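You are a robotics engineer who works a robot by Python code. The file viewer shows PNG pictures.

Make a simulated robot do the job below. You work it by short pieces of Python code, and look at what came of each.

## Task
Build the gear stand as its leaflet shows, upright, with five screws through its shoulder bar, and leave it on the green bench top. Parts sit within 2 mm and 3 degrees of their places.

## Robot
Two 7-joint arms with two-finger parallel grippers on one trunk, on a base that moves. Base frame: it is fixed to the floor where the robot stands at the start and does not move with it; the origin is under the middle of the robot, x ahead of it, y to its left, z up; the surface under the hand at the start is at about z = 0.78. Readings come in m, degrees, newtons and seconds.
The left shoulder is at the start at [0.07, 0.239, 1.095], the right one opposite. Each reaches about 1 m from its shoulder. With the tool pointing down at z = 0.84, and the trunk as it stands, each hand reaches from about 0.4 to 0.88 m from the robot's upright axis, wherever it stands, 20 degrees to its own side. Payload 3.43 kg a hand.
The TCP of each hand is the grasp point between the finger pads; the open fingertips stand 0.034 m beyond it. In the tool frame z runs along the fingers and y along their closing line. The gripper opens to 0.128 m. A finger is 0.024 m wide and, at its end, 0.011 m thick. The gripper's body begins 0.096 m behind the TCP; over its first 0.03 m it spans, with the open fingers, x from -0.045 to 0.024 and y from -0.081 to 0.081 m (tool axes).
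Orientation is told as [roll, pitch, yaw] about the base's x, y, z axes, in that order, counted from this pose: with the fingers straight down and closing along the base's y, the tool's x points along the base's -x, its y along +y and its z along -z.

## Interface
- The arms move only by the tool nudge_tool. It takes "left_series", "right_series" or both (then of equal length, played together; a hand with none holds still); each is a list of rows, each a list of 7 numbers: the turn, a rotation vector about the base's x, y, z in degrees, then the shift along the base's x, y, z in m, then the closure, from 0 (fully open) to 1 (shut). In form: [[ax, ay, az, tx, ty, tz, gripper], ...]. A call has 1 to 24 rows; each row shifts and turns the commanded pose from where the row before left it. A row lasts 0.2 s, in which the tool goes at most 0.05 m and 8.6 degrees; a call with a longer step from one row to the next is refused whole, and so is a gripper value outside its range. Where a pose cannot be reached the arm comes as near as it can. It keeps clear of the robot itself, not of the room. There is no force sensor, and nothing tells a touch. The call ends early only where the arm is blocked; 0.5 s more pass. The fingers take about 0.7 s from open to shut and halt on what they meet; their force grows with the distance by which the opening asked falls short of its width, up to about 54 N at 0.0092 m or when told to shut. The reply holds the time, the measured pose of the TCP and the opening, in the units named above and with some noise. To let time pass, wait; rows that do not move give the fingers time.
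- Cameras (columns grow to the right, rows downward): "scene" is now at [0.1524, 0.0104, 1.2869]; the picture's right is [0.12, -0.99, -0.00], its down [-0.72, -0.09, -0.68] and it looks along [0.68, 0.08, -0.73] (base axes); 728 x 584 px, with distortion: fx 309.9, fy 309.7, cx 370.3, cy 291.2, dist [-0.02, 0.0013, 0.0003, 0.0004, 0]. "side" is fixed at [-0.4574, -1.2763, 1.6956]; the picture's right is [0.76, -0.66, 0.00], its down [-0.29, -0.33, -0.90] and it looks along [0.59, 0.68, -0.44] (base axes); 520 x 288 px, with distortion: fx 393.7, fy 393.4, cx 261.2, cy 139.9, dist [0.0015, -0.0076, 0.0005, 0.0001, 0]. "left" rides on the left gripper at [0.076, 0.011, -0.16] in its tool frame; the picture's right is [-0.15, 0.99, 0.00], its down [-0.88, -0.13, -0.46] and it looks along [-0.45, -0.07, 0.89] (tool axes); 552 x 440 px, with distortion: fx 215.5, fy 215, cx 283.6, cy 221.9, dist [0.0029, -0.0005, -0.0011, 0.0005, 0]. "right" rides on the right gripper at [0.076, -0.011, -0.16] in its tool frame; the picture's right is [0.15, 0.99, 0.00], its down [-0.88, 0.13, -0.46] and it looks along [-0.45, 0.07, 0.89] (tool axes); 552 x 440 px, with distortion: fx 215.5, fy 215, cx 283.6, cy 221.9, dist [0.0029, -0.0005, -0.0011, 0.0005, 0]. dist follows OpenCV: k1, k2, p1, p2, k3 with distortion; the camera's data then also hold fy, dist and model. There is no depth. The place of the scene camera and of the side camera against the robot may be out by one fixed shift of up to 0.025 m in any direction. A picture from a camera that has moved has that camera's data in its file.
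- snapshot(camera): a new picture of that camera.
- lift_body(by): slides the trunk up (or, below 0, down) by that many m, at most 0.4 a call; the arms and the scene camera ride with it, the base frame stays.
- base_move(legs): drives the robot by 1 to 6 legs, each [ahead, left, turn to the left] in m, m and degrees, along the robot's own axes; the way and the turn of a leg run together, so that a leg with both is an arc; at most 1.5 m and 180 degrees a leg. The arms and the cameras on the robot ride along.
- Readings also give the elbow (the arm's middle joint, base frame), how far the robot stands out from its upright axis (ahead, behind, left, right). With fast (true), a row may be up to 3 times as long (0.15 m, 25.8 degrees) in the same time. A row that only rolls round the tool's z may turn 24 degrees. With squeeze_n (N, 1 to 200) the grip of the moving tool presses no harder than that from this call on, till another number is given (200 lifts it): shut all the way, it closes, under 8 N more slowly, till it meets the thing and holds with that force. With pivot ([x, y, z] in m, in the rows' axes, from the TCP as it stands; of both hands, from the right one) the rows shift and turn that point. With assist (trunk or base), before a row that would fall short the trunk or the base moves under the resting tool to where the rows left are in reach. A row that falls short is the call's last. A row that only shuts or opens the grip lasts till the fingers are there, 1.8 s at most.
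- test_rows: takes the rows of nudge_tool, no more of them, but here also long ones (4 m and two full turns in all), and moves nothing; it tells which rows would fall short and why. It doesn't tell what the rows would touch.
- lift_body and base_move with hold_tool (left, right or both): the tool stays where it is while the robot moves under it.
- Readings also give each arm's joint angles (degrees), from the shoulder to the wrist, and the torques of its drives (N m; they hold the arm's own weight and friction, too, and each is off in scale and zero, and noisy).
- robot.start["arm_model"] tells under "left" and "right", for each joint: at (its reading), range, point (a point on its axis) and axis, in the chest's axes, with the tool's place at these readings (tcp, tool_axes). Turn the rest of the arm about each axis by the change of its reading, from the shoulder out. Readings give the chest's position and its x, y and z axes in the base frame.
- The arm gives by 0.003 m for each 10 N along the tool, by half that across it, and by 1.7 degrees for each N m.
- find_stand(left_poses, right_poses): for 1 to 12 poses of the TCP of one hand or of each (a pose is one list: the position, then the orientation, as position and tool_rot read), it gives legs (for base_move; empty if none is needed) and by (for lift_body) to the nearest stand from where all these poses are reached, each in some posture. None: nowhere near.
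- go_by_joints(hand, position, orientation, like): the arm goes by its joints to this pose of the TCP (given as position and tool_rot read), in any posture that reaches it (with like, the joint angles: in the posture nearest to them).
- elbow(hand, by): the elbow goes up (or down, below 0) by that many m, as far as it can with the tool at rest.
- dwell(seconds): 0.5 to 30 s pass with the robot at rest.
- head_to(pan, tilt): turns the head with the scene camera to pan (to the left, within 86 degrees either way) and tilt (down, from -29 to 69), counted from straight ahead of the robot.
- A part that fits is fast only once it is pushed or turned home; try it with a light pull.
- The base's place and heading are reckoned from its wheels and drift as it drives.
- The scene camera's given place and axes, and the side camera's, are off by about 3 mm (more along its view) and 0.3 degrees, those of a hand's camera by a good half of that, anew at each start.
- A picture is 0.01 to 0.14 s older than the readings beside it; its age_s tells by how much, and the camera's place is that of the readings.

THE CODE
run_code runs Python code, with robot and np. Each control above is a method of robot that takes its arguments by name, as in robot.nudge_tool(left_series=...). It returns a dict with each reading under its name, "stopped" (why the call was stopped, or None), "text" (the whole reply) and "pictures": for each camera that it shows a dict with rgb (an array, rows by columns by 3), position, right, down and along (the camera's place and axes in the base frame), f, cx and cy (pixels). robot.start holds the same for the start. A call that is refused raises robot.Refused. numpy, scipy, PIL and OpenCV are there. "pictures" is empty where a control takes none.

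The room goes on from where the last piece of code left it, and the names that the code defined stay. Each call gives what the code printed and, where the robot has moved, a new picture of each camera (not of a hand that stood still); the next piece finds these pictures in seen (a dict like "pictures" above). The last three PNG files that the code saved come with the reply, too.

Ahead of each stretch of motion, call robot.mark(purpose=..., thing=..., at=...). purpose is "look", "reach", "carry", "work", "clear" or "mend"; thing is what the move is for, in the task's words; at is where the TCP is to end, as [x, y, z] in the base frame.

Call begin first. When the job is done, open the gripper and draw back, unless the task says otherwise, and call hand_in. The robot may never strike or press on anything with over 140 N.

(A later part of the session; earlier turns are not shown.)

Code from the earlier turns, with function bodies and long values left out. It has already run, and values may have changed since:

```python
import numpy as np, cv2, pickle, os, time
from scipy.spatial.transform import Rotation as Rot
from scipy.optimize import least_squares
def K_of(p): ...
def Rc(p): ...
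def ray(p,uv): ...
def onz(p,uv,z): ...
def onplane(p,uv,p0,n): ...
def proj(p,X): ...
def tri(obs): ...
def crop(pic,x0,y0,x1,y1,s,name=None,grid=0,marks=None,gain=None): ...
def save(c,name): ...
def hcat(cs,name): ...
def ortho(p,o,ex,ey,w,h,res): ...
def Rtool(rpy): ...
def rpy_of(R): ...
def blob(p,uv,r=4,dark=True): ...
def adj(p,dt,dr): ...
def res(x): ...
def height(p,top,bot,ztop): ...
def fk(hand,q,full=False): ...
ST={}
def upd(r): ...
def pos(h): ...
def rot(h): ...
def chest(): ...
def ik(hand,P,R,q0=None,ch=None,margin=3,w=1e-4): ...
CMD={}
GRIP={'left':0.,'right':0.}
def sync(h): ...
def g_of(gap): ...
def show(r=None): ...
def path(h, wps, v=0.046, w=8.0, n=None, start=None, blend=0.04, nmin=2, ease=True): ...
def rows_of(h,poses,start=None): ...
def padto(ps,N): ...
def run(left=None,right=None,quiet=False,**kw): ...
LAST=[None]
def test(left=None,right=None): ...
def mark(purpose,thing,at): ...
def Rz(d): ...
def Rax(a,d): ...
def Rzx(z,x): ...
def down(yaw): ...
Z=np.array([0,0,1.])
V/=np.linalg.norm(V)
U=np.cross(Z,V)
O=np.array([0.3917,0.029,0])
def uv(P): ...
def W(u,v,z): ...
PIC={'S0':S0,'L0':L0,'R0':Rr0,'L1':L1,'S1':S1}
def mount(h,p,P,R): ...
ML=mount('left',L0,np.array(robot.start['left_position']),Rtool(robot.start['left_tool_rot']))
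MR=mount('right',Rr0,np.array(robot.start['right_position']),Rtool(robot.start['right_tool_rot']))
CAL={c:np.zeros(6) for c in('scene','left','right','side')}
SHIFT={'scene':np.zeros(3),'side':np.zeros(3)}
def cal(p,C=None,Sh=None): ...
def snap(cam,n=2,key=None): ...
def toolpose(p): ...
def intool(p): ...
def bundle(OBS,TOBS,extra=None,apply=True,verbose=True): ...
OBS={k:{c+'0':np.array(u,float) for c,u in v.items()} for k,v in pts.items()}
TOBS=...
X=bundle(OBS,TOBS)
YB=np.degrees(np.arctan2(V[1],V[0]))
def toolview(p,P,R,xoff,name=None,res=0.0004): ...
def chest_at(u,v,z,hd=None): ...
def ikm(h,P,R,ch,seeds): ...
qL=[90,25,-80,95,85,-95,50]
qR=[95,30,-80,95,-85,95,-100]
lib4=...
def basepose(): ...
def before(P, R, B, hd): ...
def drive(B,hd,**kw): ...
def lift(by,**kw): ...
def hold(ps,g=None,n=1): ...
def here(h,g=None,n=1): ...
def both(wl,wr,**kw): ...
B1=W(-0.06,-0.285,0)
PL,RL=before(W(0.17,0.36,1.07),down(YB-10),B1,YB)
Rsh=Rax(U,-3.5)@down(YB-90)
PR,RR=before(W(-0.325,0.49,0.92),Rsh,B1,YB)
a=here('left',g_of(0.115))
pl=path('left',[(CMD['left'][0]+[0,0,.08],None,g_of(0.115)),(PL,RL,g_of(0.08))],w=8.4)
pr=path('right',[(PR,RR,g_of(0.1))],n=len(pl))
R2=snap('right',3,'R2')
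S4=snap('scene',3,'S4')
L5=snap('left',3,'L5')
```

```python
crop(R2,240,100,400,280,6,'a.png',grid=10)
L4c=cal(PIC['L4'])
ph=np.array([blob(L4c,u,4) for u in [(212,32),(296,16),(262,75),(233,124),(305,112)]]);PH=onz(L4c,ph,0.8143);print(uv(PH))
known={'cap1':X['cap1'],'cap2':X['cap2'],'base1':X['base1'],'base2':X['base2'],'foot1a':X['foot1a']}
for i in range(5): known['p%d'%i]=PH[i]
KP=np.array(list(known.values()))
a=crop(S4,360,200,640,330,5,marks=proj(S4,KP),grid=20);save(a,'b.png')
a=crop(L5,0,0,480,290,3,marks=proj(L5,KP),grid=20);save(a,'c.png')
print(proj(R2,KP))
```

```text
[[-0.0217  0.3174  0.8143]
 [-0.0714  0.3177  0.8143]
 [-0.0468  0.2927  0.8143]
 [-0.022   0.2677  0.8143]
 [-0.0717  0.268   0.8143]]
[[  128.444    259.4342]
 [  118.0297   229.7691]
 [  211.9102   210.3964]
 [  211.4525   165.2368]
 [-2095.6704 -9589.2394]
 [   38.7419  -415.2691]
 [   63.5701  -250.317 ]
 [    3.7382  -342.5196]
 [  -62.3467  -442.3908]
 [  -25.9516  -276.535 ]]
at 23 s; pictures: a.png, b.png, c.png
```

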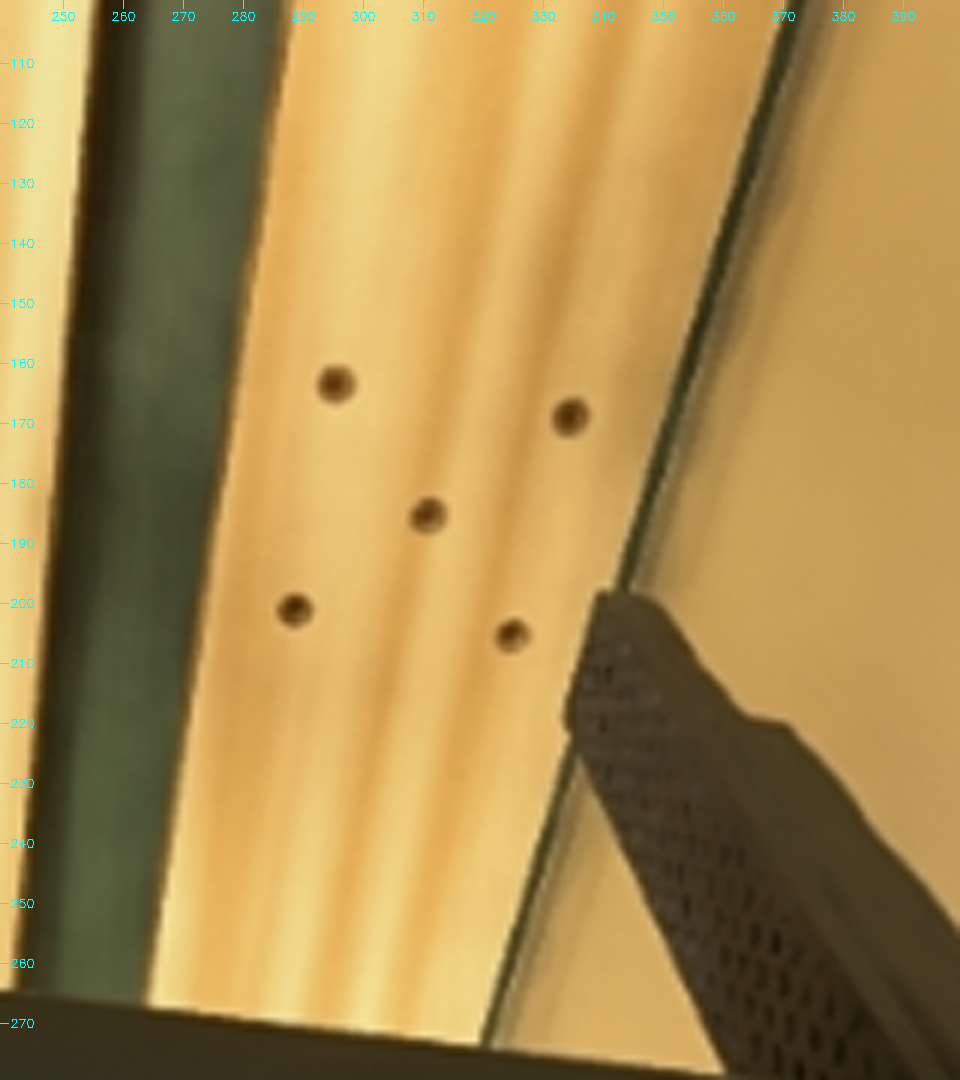

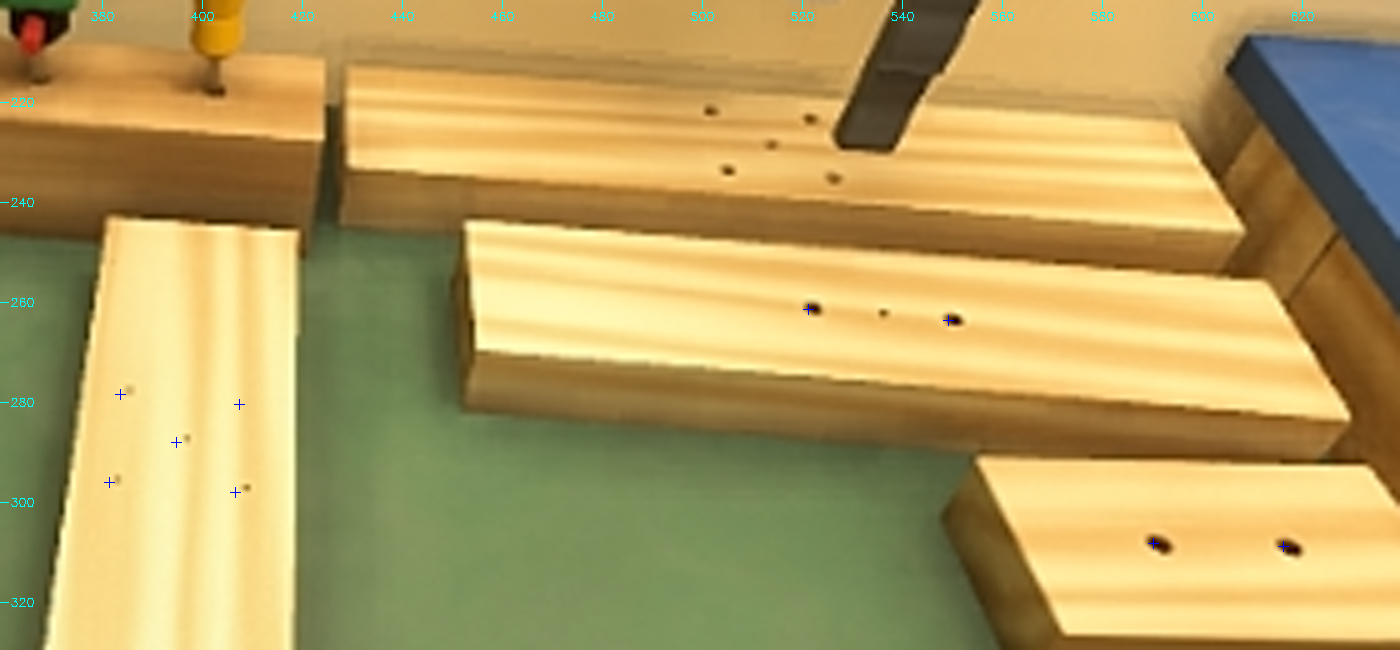

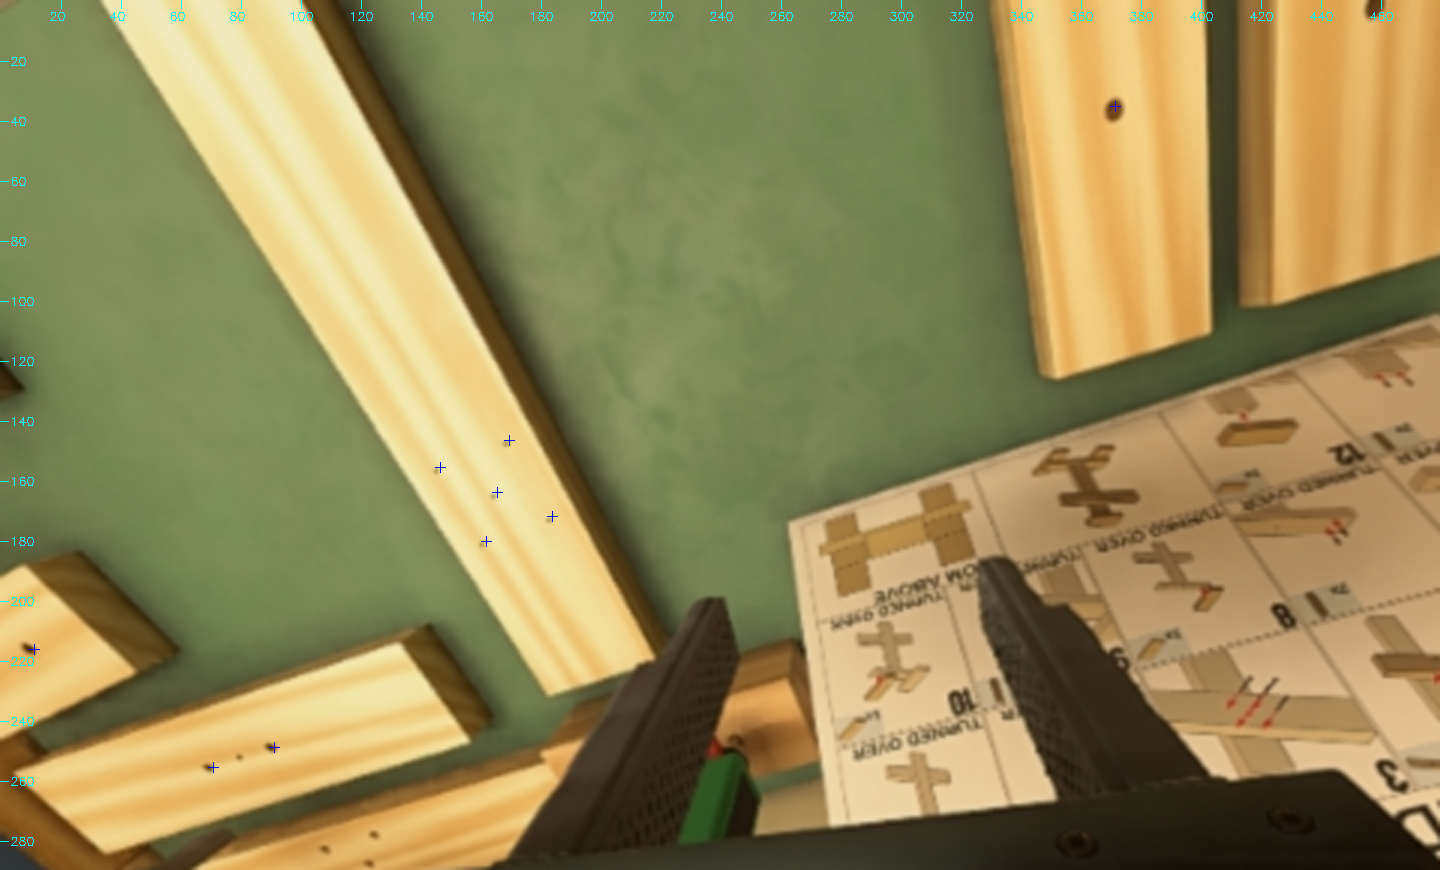

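```python
lib5=r'''
def spot(p,uv0,rad,search=4,minc=0.08):
    im=p['rgb'];g=(im[...,0]+im[...,1])/2
    x,y=int(round(uv0[0])),int(round(uv0[1]));m=int(np.ceil(rad*1.3+2.2));M=m+search
    if x-M<0 or y-M<0 or x+M>=g.shape[1] or y+M>=g.shape[0]: return None
    w=g[y-M:y+M+1,x-M:x+M+1].astype(np.float32);s=max(rad*.6,.7)
    d=cv2.GaussianBlur(w,(0,0),s*2)-cv2.GaussianBlur(w,(0,0),s)
    d=d[m:-m,m:-m];j,i=np.unravel_index(d.argmax(),d.shape);x+=i-search;y+=j-search
    w=g[y-m:y+m+1,x-m:x+m+1].astype(float);yy,xx=np.mgrid[-m:m+1,-m:m+1];rr=np.hypot(xx,yy)
    ring=(rr>m-1.2)&(rr<=m+.3);A=np.c_[np.ones(ring.sum()),xx[ring],yy[ring]]
    c=np.linalg.lstsq(A,w[ring],rcond=None)[0];bg=c[0]+c[1]*xx+c[2]*yy
    sd=np.std(w[ring]-bg[ring])/c[0];d=(bg-w)/bg*(rr<m-.5)
    col=im[y-m:y+m+1,x-m:x+m+1][ring].mean(0)
    if d.max()<max(minc,4*sd) or col[0]<col[1]*.98 or col[0]<col[2]*1.1: return None
    d=np.clip(d,0.15*d.max(),0.6*d.max())-0.15*d.max()
    return np.array([x+(d*xx).sum()/d.sum(),y+(d*yy).sum()/d.sum()])
def find(p,X,dia,search=4,**kw):
    z=(X-p['position'])@p['along']
    if z<0.03: return None
    u=proj(p,X)
    if np.abs(u).max()>2000: return None
    return spot(p,u,dia/2*p['f']/z,search,**kw)
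def moved(p,d):
    q=dict(p);T=Rz(np.degrees(d[2]));c=np.array([0.7,0,0])
    q['position']=T@(p['position']-c)+c+[d[0],d[1],0]
    for k in('right','down','along'): q[k]=T@p[k]
    return q
DRIFT={0:np.zeros(3)}
def bundle(OBS,TOBS,extra=None,apply=True,verbose=True,pn=0.0003):
    names=[n for n in OBS if len(OBS[n])>1];cams=['scene','left','right','side']
    keys=sorted({k for n in names for k in OBS[n]});sts=sorted({PIC[k].get('stand',0) for k in keys}-{0})
    n0=30+3*len(sts);n1=n0+3*len(keys)
    def unpack(x):
        C={c:x[6*i:6*i+6] for i,c in enumerate(cams)};Sh={'scene':x[24:27],'side':x[27:30]}
        Dr=dict(zip(sts,x[30:n0].reshape(-1,3)));Dr[0]=np.zeros(3)
        return C,Sh,Dr,x[n0:n1].reshape(-1,3),x[n1:].reshape(-1,3)
    NS={k:[n for n in names if k in OBS[n]] for k in keys};UV={k:np.array([OBS[n][k] for n in NS[k]]) for k in keys}
    def res(x,rep=False):
        C,Sh,Dr,D,X=unpack(x);r=[]
        for c in cams:
            k=1 if c in('scene','side') else .6
            r+=[C[c][:3]/(k*np.array([.003,.003,.005])),C[c][3:]/(k*np.radians(.3))]
        r+=[Sh['scene']/.012,Sh['side']/.012,D.ravel()/pn,x[30:n0]/.02]
        XX=dict(zip(names,X))
        for k,d in zip(keys,D):
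            c=cal(PIC[k],C,Sh);c['position']=c['position']+d
            if c['cam']!='side': c=moved(c,Dr[c.get('stand',0)])
            e=proj(c,np.array([XX[n] for n in NS[k]]))-UV[k];r.append(e.ravel()/.25)
            if rep: print(k,(d*1e3).round(1),'rms %.2f'%e.std(),{n:v.round(1).tolist() for n,v in zip(NS[k],e) if np.abs(v).max()>.5})
        for k,Xt,u in TOBS:
            e=proj(intool(cal(PIC[k],C,Sh)),Xt)-u;r.append(e.ravel()/.5)
            if rep: print('tool',k,e.round(1).tolist())
        if extra: r.append(np.array(extra(XX)))
        return np.concatenate(r)
    x0=np.r_[np.concatenate([CAL[c] for c in cams]),SHIFT['scene'],SHIFT['side'],np.ravel([DRIFT.get(s,np.zeros(3)) for s in sts]),np.zeros(3*len(keys)),np.concatenate([tri([(moved(cal(PIC[k]),DRIFT.get(PIC[k].get('stand',0),np.zeros(3))),u) for k,u in OBS[n].items()])[0] for n in names])]
    s=least_squares(res,x0,x_scale=1e-3,loss='soft_l1',f_scale=2,max_nfev=15)
    C,Sh,Dr,D,X=unpack(s.x)
    if verbose: res(s.x,True)
    print('cost',s.cost,{c:np.r_[C[c][:3]*1e3,np.degrees(C[c][3:])].round(2).tolist() for c in cams},Sh,Dr)
    if apply:
        for c in cams: CAL[c]=C[c].copy()
        for c in Sh: SHIFT[c]=Sh[c].copy()
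        DRIFT.update({k:v.copy() for k,v in Dr.items()})
    return dict(zip(names,X))
STAND=[0]
_snap=snap
def snap(cam,n=2,key=None):
    p=_snap(cam,n,key);p['raw']['stand']=STAND[0];p['stand']=STAND[0];return p
'''
open('lib5.py','w').write(lib5);exec(lib5)
STAND[0]=1
for k in('R2','S4','L5'): PIC[k]['stand']=1
SH=onz(R2,[(295.5,163.5),(334.6,169),(311,185.3),(288.7,201.2),(324.8,205.3)],0.8143);print(uv(SH))
cand={n:(X[n],.008,['S0','L0','R0','S1','S2','R1','S3','R2','S4','L5']) for n in['cap1','cap2','base1','base2','foot1a']}
cand['basec']=((X['base1']+X['base2'])/2,.0045,['S0','L0','R1','S3','S4','L5'])
for i in range(5):
    cand['p%d'%i]=(PH[i],.003,['L4','S3','S4','L5','R1'])
    cand['s%d'%i]=(SH[i],.008,['S0','R1','R2','S4','L5'])
for n in['hFL','hFR','hC','hNL','hNR']: cand[n]=(X[n],.003,['S0','L0','R0','L2'])
for n,(P,d,ks) in cand.items():
    o={}
    for k in ks:
        u=find(cal(PIC[k]),P,d,search=3 if k[0]=='S' else 4)
        if u is not None: o[k]=u
    print(n,list(o))
    if 'D0' in OBS.get(n,{}): o['D0']=OBS[n]['D0']
    OBS[n]=o
t=time.time();X=bundle(OBS,TOBS);print(time.time()-t)
for k,v in X.items(): print(k,uv(v))
```

```text
[[-0.3044  0.5069  0.8143]
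 [-0.3046  0.5568  0.8143]
 [-0.3292  0.5316  0.8143]
 [-0.3545  0.5065  0.8143]
 [-0.3545  0.5562  0.8143]]
cap1 ['S0', 'L0', 'R0', 'S1', 'S2', 'S3', 'S4']
cap2 ['S0', 'L0', 'R0', 'S1', 'S2', 'R1', 'S3', 'R2', 'S4', 'L5']
base1 ['S0', 'L0', 'S1', 'S2', 'R1', 'S4', 'L5']
base2 ['S0', 'L0', 'S1', 'S2', 'R1', 'S3', 'R2', 'S4', 'L5']
foot1a ['S0', 'L0', 'S1', 'S2', 'S3', 'S4', 'L5']
basec ['S0', 'L0', 'R1', 'S3', 'S4', 'L5']
p0 ['L4', 'S3', 'S4', 'L5']
s0 ['R1', 'R2', 'S4', 'L5']
p1 ['L4', 'L5']
s1 ['S0', 'R1', 'R2', 'S4']
p2 ['L4', 'S3', 'S4', 'L5']
s2 ['S0', 'R1', 'R2', 'S4', 'L5']
p3 ['L4', 'S3', 'S4', 'L5']
s3 ['R1', 'R2', 'S4', 'L5']
p4 ['L4', 'S3', 'S4', 'L5']
s4 ['S0', 'R1', 'R2', 'S4']
hFL ['S0', 'L0', 'L2']
hFR ['S0', 'L0', 'R0', 'L2']
hC ['S0', 'L2']
hNL ['S0', 'L2']
hNR ['S0', 'R0', 'L2']
D0 [-0. -0. -0.] rms 0.26 {}
L0 [-0.3 -0.2  0. ] rms 0.09 {}
L2 [-0.4  0.6  0.1] rms 0.07 {}
L4 [ 0.4 -0.8  0.1] rms 0.06 {}
L5 [ 0.3  0.1 -0.2] rms 0.11 {}
R0 [ 0.2 -0.2 -0. ] rms 0.13 {}
R1 [0.  0.4 0.1] rms 0.08 {}
R2 [-0.2  0.1 -0.1] rms 0.10 {}
S0 [ 0.1 -0.1  0. ] rms 0.12 {}
S1 [-0.1  0.1  0. ] rms 0.08 {}
S2 [-0. -0.  0.] rms 0.08 {}
S3 [0.  0.1 0. ] rms 0.16 {}
S4 [-0.1 -0.1 -0. ] rms 0.18 {'p2': [-0.5, 0.0]}
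tool L1 [[0.7, 0.4], [-0.9, 0.3], [0.5, 0.4], [-0.7, 1.0]]
tool R0 [[0.5, -0.2], [-0.2, 0.2], [0.6, 0.4], [0.1, 0.4]]
cost 52.01739962387952 {'scene': [-0.06, 0.88, -0.18, -0.19, 0.05, 0.37], 'left': [-0.73, -2.66, -1.67, 0.09, -0.1, 0.14], 'right': [0.29, 0.87, -0.29, 0.03, -0.16, -0.12], 'side': [-0.31, 0.86, -0.54, -0.17, -0.01, -0.16]} {'scene': array([-0.0117, -0.0008, -0.0096]), 'side': array([-0.0104, -0.0034, -0.0123])} {1: array([-0.0007,  0.0019,  0.0039]), 0: array([0., 0., 0.])}
10.18053126335144
post_NR [-0.2661  0.0632  0.8151]
post_FR [-0.2635  0.1525  0.815 ]
hFR [0.0551 0.1197 0.8144]
hFL [0.1049 0.1178 0.8155]
hNR [0.053  0.0699 0.8147]
cap1 [-0.4756  0.2867  0.8134]
cap2 [-0.4252  0.2822  0.8139]
base1 [-0.3809  0.4065  0.8142]
base2 [-0.3208  0.4069  0.8141]
foot1a [0.3539 0.2276 0.8142]
foot1FR [0.3036 0.3398 0.8155]
capNL [-0.3747  0.2337  0.813 ]
capFL [-0.3667  0.3218  0.8139]
hC [0.0791 0.0939 0.814 ]
hNL [0.1031 0.068  0.8135]
basec [-0.3509  0.4065  0.814 ]
p0 [-0.0227  0.3187  0.8143]
s0 [-0.3012  0.507   0.8138]
p1 [-0.0726  0.3189  0.8146]
s1 [-0.3015  0.5573  0.8133]
p2 [-0.0478  0.2939  0.8142]
s2 [-0.3263  0.5317  0.8137]
p3 [-0.0229  0.2688  0.8144]
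s3 [-0.3513  0.5066  0.8137]
p4 [-0.0729  0.2691  0.8151]
s4 [-0.3517  0.5571  0.8127]
at 23 s; pictures: none, as the robot has not moved
```

```python
O0,U0,V0=O.copy(),U.copy(),V.copy()
def setframe(d):
    global O,U,V,YB
    T=Rz(-np.degrees(d[2]));c=np.array([0.7,0,0])
    O=T@(O0-c-[d[0],d[1],0])+c;U=T@U0;V=T@V0;YB=np.degrees(np.arctan2(V[1],V[0]))
KN={k:uv(v) for k,v in X.items()}
setframe(DRIFT[1]);print(YB)
R2=cal(PIC['R2'])
for z in(0.8140,0.779):
    vs=np.arange(0.480,0.625,0.001)
    im=ortho(R2,W(-0.22,0.48,z),V,-U,0.145,0.08,0.001)
    prof=im.mean(0)
    print(z,[(round(v,3),prof[i].round().astype(int).tolist()) for i,v in enumerate(vs[:len(prof)]) if (z>.8 and (0.483<v<0.491 or 0.573<v<0.581)) or (z<.8 and 0.585<v<0.612)])
```

```text
7.031690702095902
0.814 [(np.float64(0.484), [88, 86, 55]), (np.float64(0.485), [97, 86, 50]), (np.float64(0.486), [120, 96, 51]), (np.float64(0.487), [147, 112, 55]), (np.float64(0.488), [193, 150, 81]), (np.float64(0.489), [229, 181, 103]), (np.float64(0.49), [232, 181, 98]), (np.float64(0.573), [194, 148, 77]), (np.float64(0.574), [192, 147, 76]), (np.float64(0.575), [191, 148, 81]), (np.float64(0.576), [187, 150, 88]), (np.float64(0.577), [148, 122, 71]), (np.float64(0.578), [86, 71, 33]), (np.float64(0.579), [58, 51, 21]), (np.float64(0.58), [62, 55, 26])]
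0.779 [(np.float64(0.585), [197, 150, 78]), (np.float64(0.586), [196, 149, 77]), (np.float64(0.587), [194, 148, 77]), (np.float64(0.588), [192, 147, 77]), (np.float64(0.589), [192, 149, 81]), (np.float64(0.59), [189, 151, 89]), (np.float64(0.591), [159, 130, 77]), (np.float64(0.592), [103, 84, 42]), (np.float64(0.593), [64, 54, 21]), (np.float64(0.594), [56, 49, 21]), (np.float64(0.595), [69, 61, 31]), (np.float64(0.596), [98, 85, 52]), (np.float64(0.597), [114, 96, 59]), (np.float64(0.598), [114, 92, 53]), (np.float64(0.599), [114, 91, 50]), (np.float64(0.6), [120, 94, 51]), (np.float64(0.601), [133, 105, 58]), (np.float64(0.602), [146, 115, 64]), (np.float64(0.603), [154, 121, 66]), (np.float64(0.604), [162, 128, 69]), (np.float64(0.605), [170, 134, 73]), (np.float64(0.606), [174, 137, 73]), (np.float64(0.607), [175, 136, 72]), (np.float64(0.608), [175, 136, 71]), (np.float64(0.609), [176, 137, 72]), (np.float64(0.61), [179, 140, 73]), (np.float64(0.611), [183, 143, 76])]
at 23 s; pictures: none, as the robot has not moved
```

```python
Rsh=Rax(U,-3.0)@down(YB-90)
Psh=W(-0.3263,0.5323,0.7875)-0.034*Rsh[:,2]
pr=path('right',[(Psh+[0,0,.045],Rsh,g_of(0.096))],v=0.025)
r=run(right=pr)
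R3=snap('right',2,'R3');P,R=toolpose(R3);print(uv(P+0.034*R[:,2]),rpy_of(R))
u=[find(R3,W(*KN['s%d'%i]),.008) for i in range(5)];print([uv(onz(R3,x,0.814)) for x in u if x is not None])
```

```text
left [0.7253 0.2452 1.0707] [0.0, -0.1, -3.0] gap 0.0797 err mm [ 0.4  0.1 -0.4] deg [0. 0. 0.] q [111.2, 36.2, -89.8, 85.7, 106.1, -103.6, 41.1]
right [ 0.9586 -0.2313  0.8654] [2.9, 0.2, -82.8] gap 0.0969 err mm [-0.4 -0.7 -1.1] deg [0.2 0.1 0.2] q [92.6, 23.3, -93.7, 47.4, -87.7, 86.7, -65.7]
t 24.3 chest [0.1225, -0.0666, 1.0893] base [0.1172, -0.0648, 7.2]
[-0.3295  0.533   0.8303] [  2.8582   0.0576 -82.745 ]
[array([-0.3012,  0.5073,  0.814 ]), array([-0.3014,  0.5573,  0.814 ]), array([-0.3263,  0.5321,  0.814 ]), array([-0.3514,  0.507 ,  0.814 ]), array([-0.3513,  0.5571,  0.814 ])]
at 24 s; pictures: scene, right, side
```

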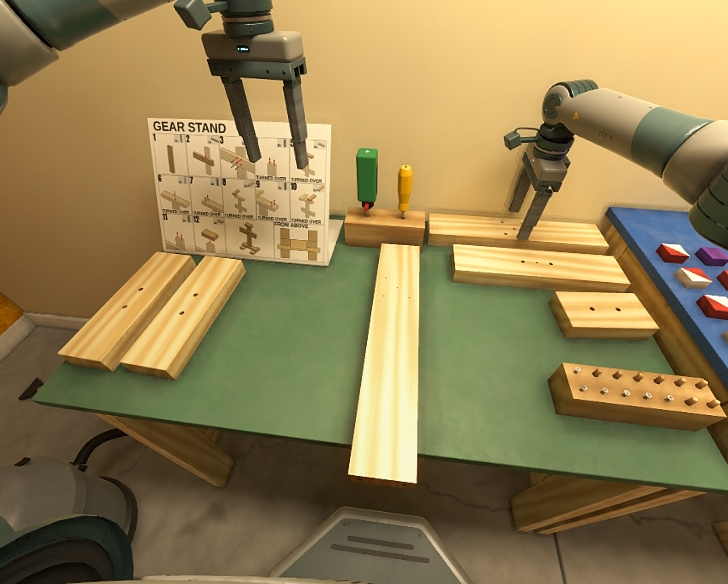

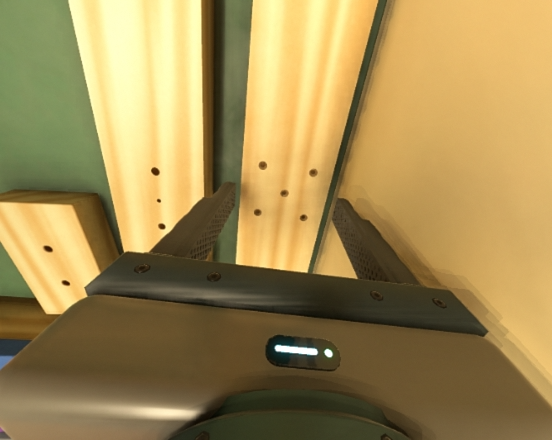

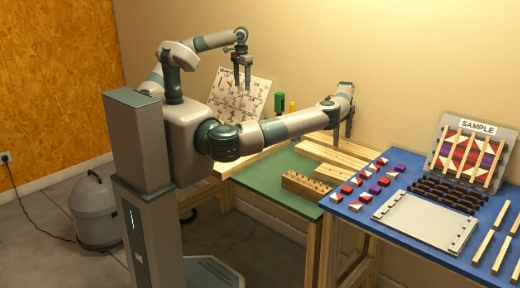

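```python
print({k:(v['position']) for k,v in LAST[0]['pictures'].items()},R3['raw']['position'])
LOG=[('L0',[0.6845,0.1347,1.0181],[.1,.1,.1]),('L1',[0.7722,0.3874,1.0605],[-.2,-57.7,7.2]),('L2',[0.4939,0.0204,0.8935],[-.1,-.1,-80.2]),('L3',[0.4911,0.0194,0.8195],[0,0,-80.2]),('L4',[0.5883,0.0048,0.8191],[-.2,0,-172.3]),('L5',[0.7249,0.2451,1.0711],[0,-.1,-3]),
('R0',[0.568,-0.351,1.0679],[0,.1,.1]),('R1',[0.7743,-0.2642,0.9218],[3.5,-.2,-90.1]),('R2',[0.9183,-0.2303,0.9227],[3.6,-.1,-82.9]),('R3',[0.9586,-0.2313,0.8654],[2.9,.2,-82.8])]
for k,P,rp in LOG:
    p=PIC[k];M=ML if k[0]=='L' else MR
    R=Rc(p)@M[1].T;m=np.array([0.076,0.011 if k[0]=='L' else -0.011,-0.16])
    print(k,((p['position']-R@m-P)*1e3).round(1),np.degrees(Rot.from_matrix(R@Rtool(rp).T).as_rotvec()).round(2))
```

```text
{} [ 0.9302 -0.1598  1.0232]
L0 [ 0.4  0.9 -0.2] [0. 0. 0.]
L1 [ 1.9 -0.1 -0.8] [ 0.07 -0.07  0.05]
L2 [ 1.8 -1.4 -0.3] [-0.02  0.02 -0.01]
L3 [-0.9 -2.5  0.7] [ 0.07  0.04 -0.03]
L4 [-0.5  0.6 -0.1] [-0.12 -0.03  0.04]
L5 [ 0.6  0.3 -0.2] [-0.12  0.06 -0.03]
R0 [-1.3 -1.5 -0.3] [0. 0. 0.]
R1 [-0.3  0.2 -1.7] [ 0.12 -0.05 -0.01]
R2 [-0.5 -1.4 -1.4] [-0.    0.04  0.05]
R3 [-0.  -1.3 -1.5] [-0.15  0.02  0.06]
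at 24 s; pictures: none, as the robot has not moved
```

```python
def nommount(sg):
    Rm=Rz(sg*8.39)@np.array([[0,-np.cos(np.radians(27.14)),-np.sin(np.radians(27.14))],[1,0,0],[0,-np.sin(np.radians(27.14)),np.cos(np.radians(27.14))]])
    return np.array([0.076,sg*0.0112,-0.16]),Rm
ML=nommount(1);MR=nommount(-1);print(ML[1],MR[1])
for i in range(5): OBS['s%d'%i]['R3']=u[i]
for n,d in [('cap1',.008),('cap2',.008),('base1',.008),('base2',.008),('basec',.0045)]:
    x=find(R3,W(*KN[n]),d)
    if x is not None: OBS[n]['R3']=x
X=bundle(OBS,TOBS);setframe(np.zeros(3));KN={k:uv(v) for k,v in X.items()};setframe(DRIFT[1])
R3=cal(PIC['R3']);P,R=toolpose(R3);print(uv(P+0.034*R[:,2]),rpy_of(R),KN['s2'])
```

```text
[[-0.1459 -0.8804 -0.4513]
 [ 0.9893 -0.1298 -0.0666]
 [ 0.     -0.4562  0.8899]] [[ 0.1459 -0.8804 -0.4513]
 [ 0.9893  0.1298  0.0666]
 [ 0.     -0.4562  0.8899]]
D0 [-0. -0. -0.] rms 0.27 {'post_FR': [0.5, -0.1]}
L0 [-0.4 -0.3 -0. ] rms 0.10 {}
L2 [-0.9  0.8  0.1] rms 0.08 {}
L4 [ 0.4 -0.5  0.1] rms 0.05 {}
L5 [ 0.3  0.1 -0.2] rms 0.10 {}
R0 [ 0.2  0.1 -0.1] rms 0.13 {}
R1 [0.2 0.1 0.2] rms 0.06 {}
R2 [-0.1 -0.  -0.1] rms 0.15 {}
R3 [-0.1 -0.1  0.1] rms 0.06 {}
S0 [ 0.1 -0.1  0. ] rms 0.12 {}
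S1 [-0.1  0.1  0. ] rms 0.08 {}
S2 [-0. -0.  0.] rms 0.07 {}
S3 [0. 0. 0.] rms 0.15 {}
S4 [-0.1  0.  -0.1] rms 0.17 {'p2': [-0.5, 0.0]}
tool L1 [[1.2, 0.6], [-0.5, 0.4], [1.0, 0.6], [-0.3, 1.1]]
tool R0 [[-0.1, -0.5], [-0.3, -0.1], [-0.1, -0.0], [0.1, -0.0]]
cost 55.654261480451254 {'scene': [-0.02, 0.87, -0.17, -0.19, -0.03, 0.41], 'left': [-0.73, -2.21, -1.49, 0.18, -0.06, 0.19], 'right': [-1.01, -0.81, 0.15, -0.09, -0.04, -0.08], 'side': [-0.33, 0.88, -0.25, -0.17, -0.01, -0.17]} {'scene': array([-0.0121, -0.0014, -0.0098]), 'side': array([-0.0095, -0.0022, -0.0138])} {1: array([-0.0006,  0.0018,  0.0039]), 0: array([0., 0., 0.])}
[-0.3284  0.5318  0.8299] [  2.8479   0.0686 -82.7564] [-0.3258  0.5312  0.8131]
at 24 s; pictures: none, as the robot has not moved
```

```python
pr=path('right',[(CMD['right'][0]+0.002*U-0.042*Z,)],v=0.012)
r=run(right=hold(pr,1.0))
R4=snap('right',2,'R4');P,R=toolpose(R4);print(uv(P+0.034*R[:,2]),rpy_of(R))
```

```text
left [0.7254 0.2453 1.0706] [0.0, 0.0, -3.0] gap 0.0797 err mm [ 0.5  0.2 -0.5] deg [0.  0.1 0. ] q [111.2, 36.2, -89.8, 85.6, 106.1, -103.6, 41.1]
right [ 0.9586 -0.2289  0.8235] [2.7, 0.2, -82.8] gap 0.0895 err mm [-0.2 -0.3 -1. ] deg [0.2 0.3 0.2] q [89.4, 22.5, -94.1, 46.2, -88.5, 83.8, -66.1]
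t 26.7 chest [0.1225, -0.0666, 1.0893] base [0.1172, -0.0648, 7.2]
[-0.3249  0.5324  0.7883] [  2.6281   0.1307 -82.8331]
at 27 s; pictures: scene, right, side
```

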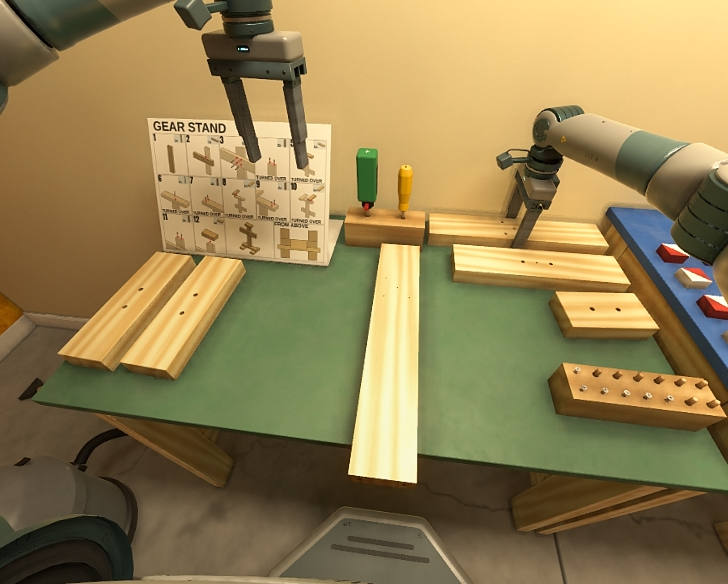

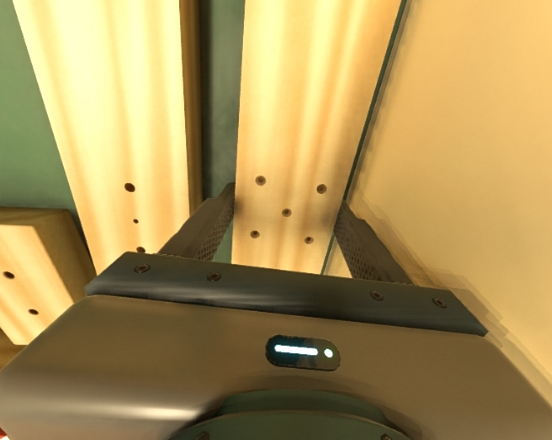

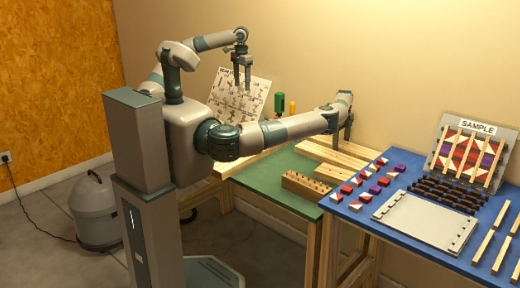

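```python
Rd=down(YB-90)
mark('carry','shoulder bar',W(-0.048,0.294,0.858))
P0=CMD['right'][0]
pr=path('right',[(P0+0.02*Z-0.006*V,),(P0+0.06*Z-0.015*V,),(W(-0.29,0.40,0.89),Rd),(W(-0.09,0.372,0.876),)],v=0.032,blend=0.018)
print(len(pr))
r=run(right=pr)
R5=snap('right',3,'R5');S5=snap('scene',3,'S5');L6=snap('left',3,'L6')
```

```text
15
left [0.7257 0.2469 1.0701] [-0.1, 0.0, -3.0] gap 0.0797 err mm [ 0.8  1.8 -1. ] deg [-0.1  0.1 -0. ] q [111.4, 36.1, -89.7, 85.4, 106.3, -103.8, 41.0]
right [ 0.7744 -0.0154  0.8759] [-0.1, -0.1, -83.0] gap 0.0886 err mm [ 1.8 -0.1 -0.1] deg [-0.1  0.1 -0. ] q [95.0, 16.3, -93.5, 83.2, -85.2, 88.5, -23.0]
t 30.3 chest [0.1222, -0.0665, 1.0863] base [0.1172, -0.0648, 7.2]
at 30 s; pictures: scene, right, side
```

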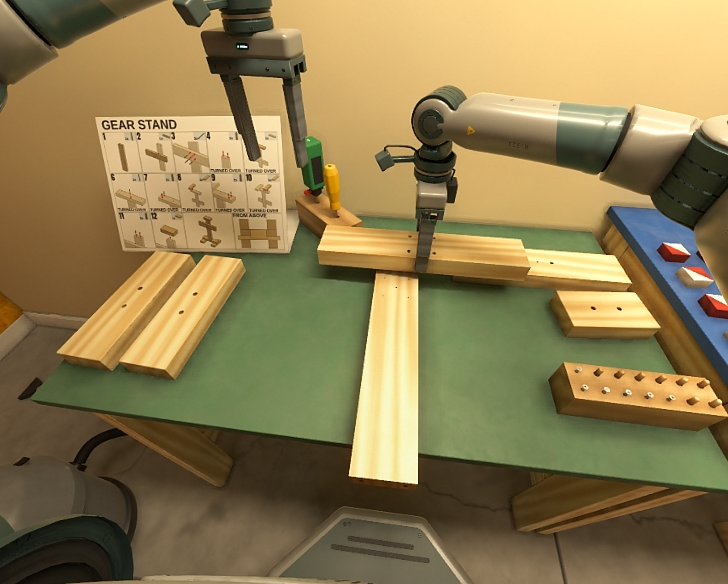

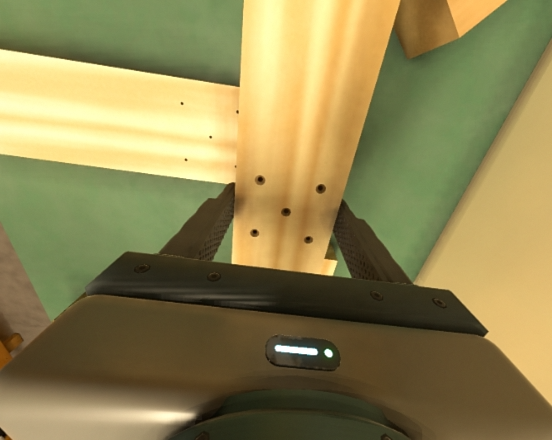

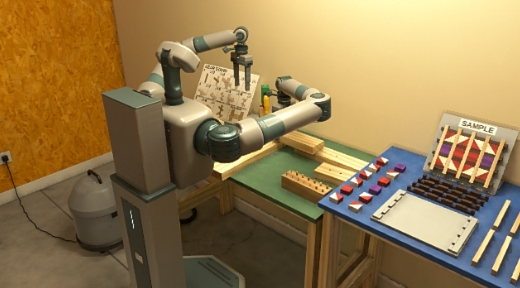

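```python
crop(S5,80,100,420,280,4,'a.png',grid=20)
crop(L6,100,80,552,300,3,'b.png',grid=20)
crop(R5,340,0,552,120,5,'c.png',grid=20)
print('leaf',uv(onz(S5,[(290,252.5),(123,251)],0.7805)))
```

```text
leaf [[0.2188 0.4112 0.7805]
 [0.6397 0.3707 0.7805]]
at 30 s; pictures: a.png, b.png, c.png
```

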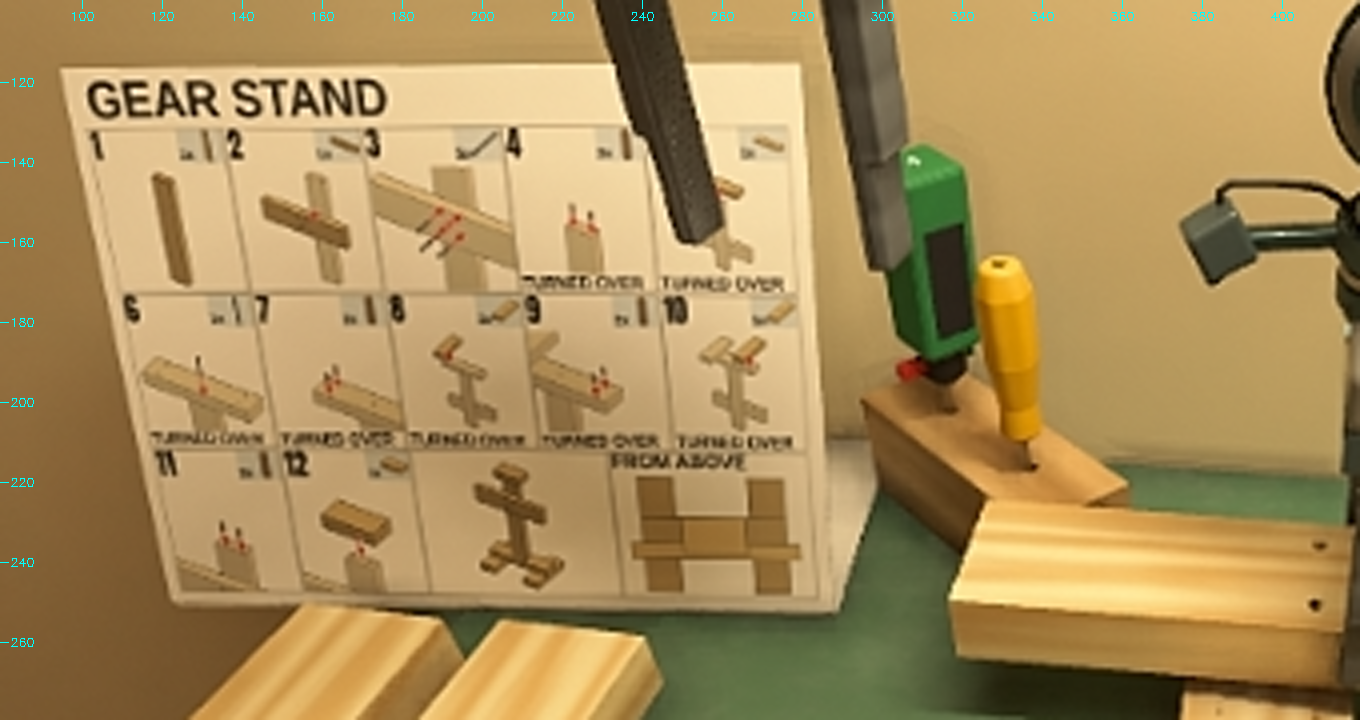

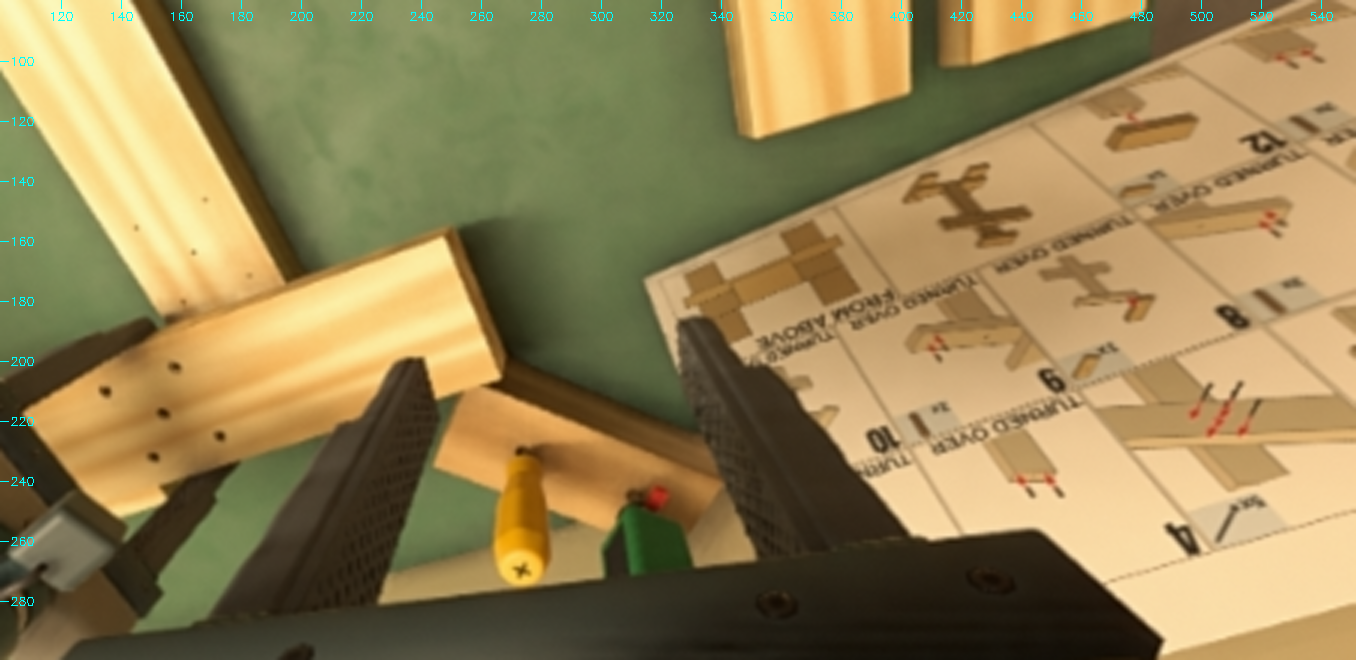

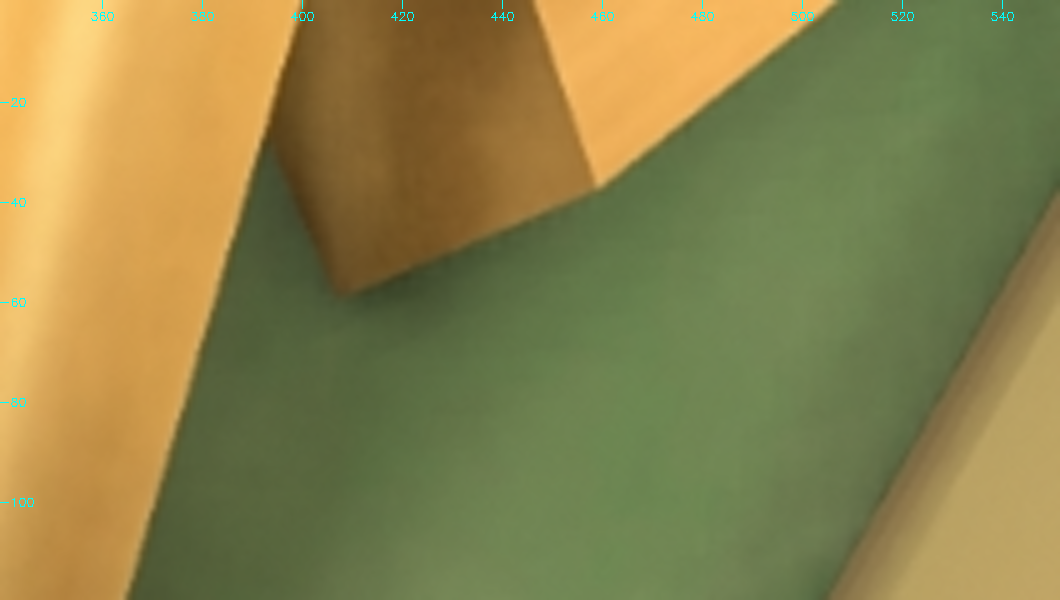

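```python
b1,e=tri([(S5,(361.5,220.5)),(L6,(245,235)),(R5,(459,37.3))]);print('block right-back top',uv(b1),e)
b2,e=tri([(S5,(295,199.5)),(L6,(340,241))]);print('left-front',uv(b2),e)
print('right-front',uv(onz(L6,(255,210),b1[2])),'bottom',uv(onz(R5,(408,58.5),0.779)))
print('yellow',uv(tri([(S5,(329.3,165)),(L6,(273.7,269.3))])[0]),uv(onz(S5,[(337,216),(316,201.5)],b1[2])))
def fitrigid(obs,model,P0,R0_,prior=None):
    # obs: list of (picture, index into model, pixel)
    def f(x):
        R=Rot.from_rotvec(x[3:]).as_matrix()@R0_;P=P0+x[:3]
        r=[(proj(p,P+R@model[i])-u)/.2 for p,i,u in obs]
        if prior is not None: r.append(np.atleast_1d(prior(P,R)))
        return np.concatenate(r)
    s=least_squares(f,np.zeros(6),x_scale=1e-3,loss='soft_l1',f_scale=2)
    return P0+s.x[:3],Rot.from_rotvec(s.x[3:]).as_matrix()@R0_,np.sqrt(np.mean(s.fun**2))*.2
Q5=np.array([[.025,-.025,0],[.025,.025,0],[0,0,0],[-.025,-.025,0],[-.025,.025,0]])
RB=np.stack([U,V,Z],1)*1.0
RB=np.stack([-U,V,Z],1) # right-handed: x to the right, y away, z up
Q5=Q5*[-1,1,1]
P,R=toolpose(R5);print('tcp',uv(P),rpy_of(R))
c0=P-0.0095*Z
obs=[]
for p in(R5,L6,S5):
    for i in range(5):
        u=find(p,c0+RB@Q5[i],.008,4)
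        if u is not None: obs.append((p,i,u))
print([(o[0]['cam'],o[1]) for o in obs])
for oo in(obs,[o for o in obs if o[0]['cam']=='right']):
    Pb,Rb,e=fitrigid(oo,Q5,c0,RB);print(uv(Pb),np.degrees(Rot.from_matrix(RB.T@Rb).as_rotvec()),e,'in tool',R.T@(Pb-P))
for i in range(5):
    o=[(p,find(p,W(*KN['p%d'%i]),.003,3)) for p in(R5,L6,S5)];o=[x for x in o if x[1] is not None]
    print(i,KN['p%d'%i],[(p['cam'],uv(onz(p,u,0.814))[:2]) for p,u in o])
```

```text
block right-back top [0.0503 0.4718 0.8434] [array([-0.51,  0.44]), array([-0.52,  0.17]), array([1.62, 0.2 ])]
left-front [0.2356 0.5498 0.8428] [array([-0.06,  0.03]), array([-0.06,  0.07])]
right-front [0.0927 0.4256 0.8434] bottom [0.0495 0.4686 0.779 ]
yellow [0.1169 0.4795 0.972 ] [[0.1112 0.486  0.8434]
 [0.178  0.5453 0.8434]]
tcp [-0.088   0.3708  0.8747] [ -0.1827  -0.0258 -82.9607]
[('right', 0), ('right', 1), ('right', 2), ('right', 3), ('right', 4), ('left', 0), ('left', 1), ('left', 2), ('left', 3), ('left', 4), ('scene', 0), ('scene', 1), ('scene', 3)]
[-0.088   0.3714  0.8643] [-1.1968  0.5393 -0.289 ] 0.4398668080412049 in tool [0.     0.0006 0.0104]
[-0.088   0.3714  0.8641] [-1.1333  0.2444 -0.3718] 0.05545840245869821 in tool [0.     0.0006 0.0105]
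0 [-0.0225  0.3187  0.8138] [('right', array([-0.0181,  0.3163])), ('left', array([-0.0177,  0.3162])), ('scene', array([-0.0202,  0.3176]))]
1 [-0.0725  0.3189  0.8139] []
2 [-0.0477  0.2937  0.8136] [('left', array([-0.0433,  0.2918])), ('scene', array([-0.0456,  0.2921]))]
3 [-0.0227  0.2686  0.8139] [('right', array([-0.0188,  0.2668])), ('left', array([-0.0189,  0.2665])), ('scene', array([-0.0209,  0.2672]))]
4 [-0.0728  0.2688  0.8146] [('right', array([-0.0685,  0.2673])), ('left', array([-0.0689,  0.2673])), ('scene', array([-0.071 ,  0.2676]))]
at 30 s; pictures: none, as the robot has not moved
```

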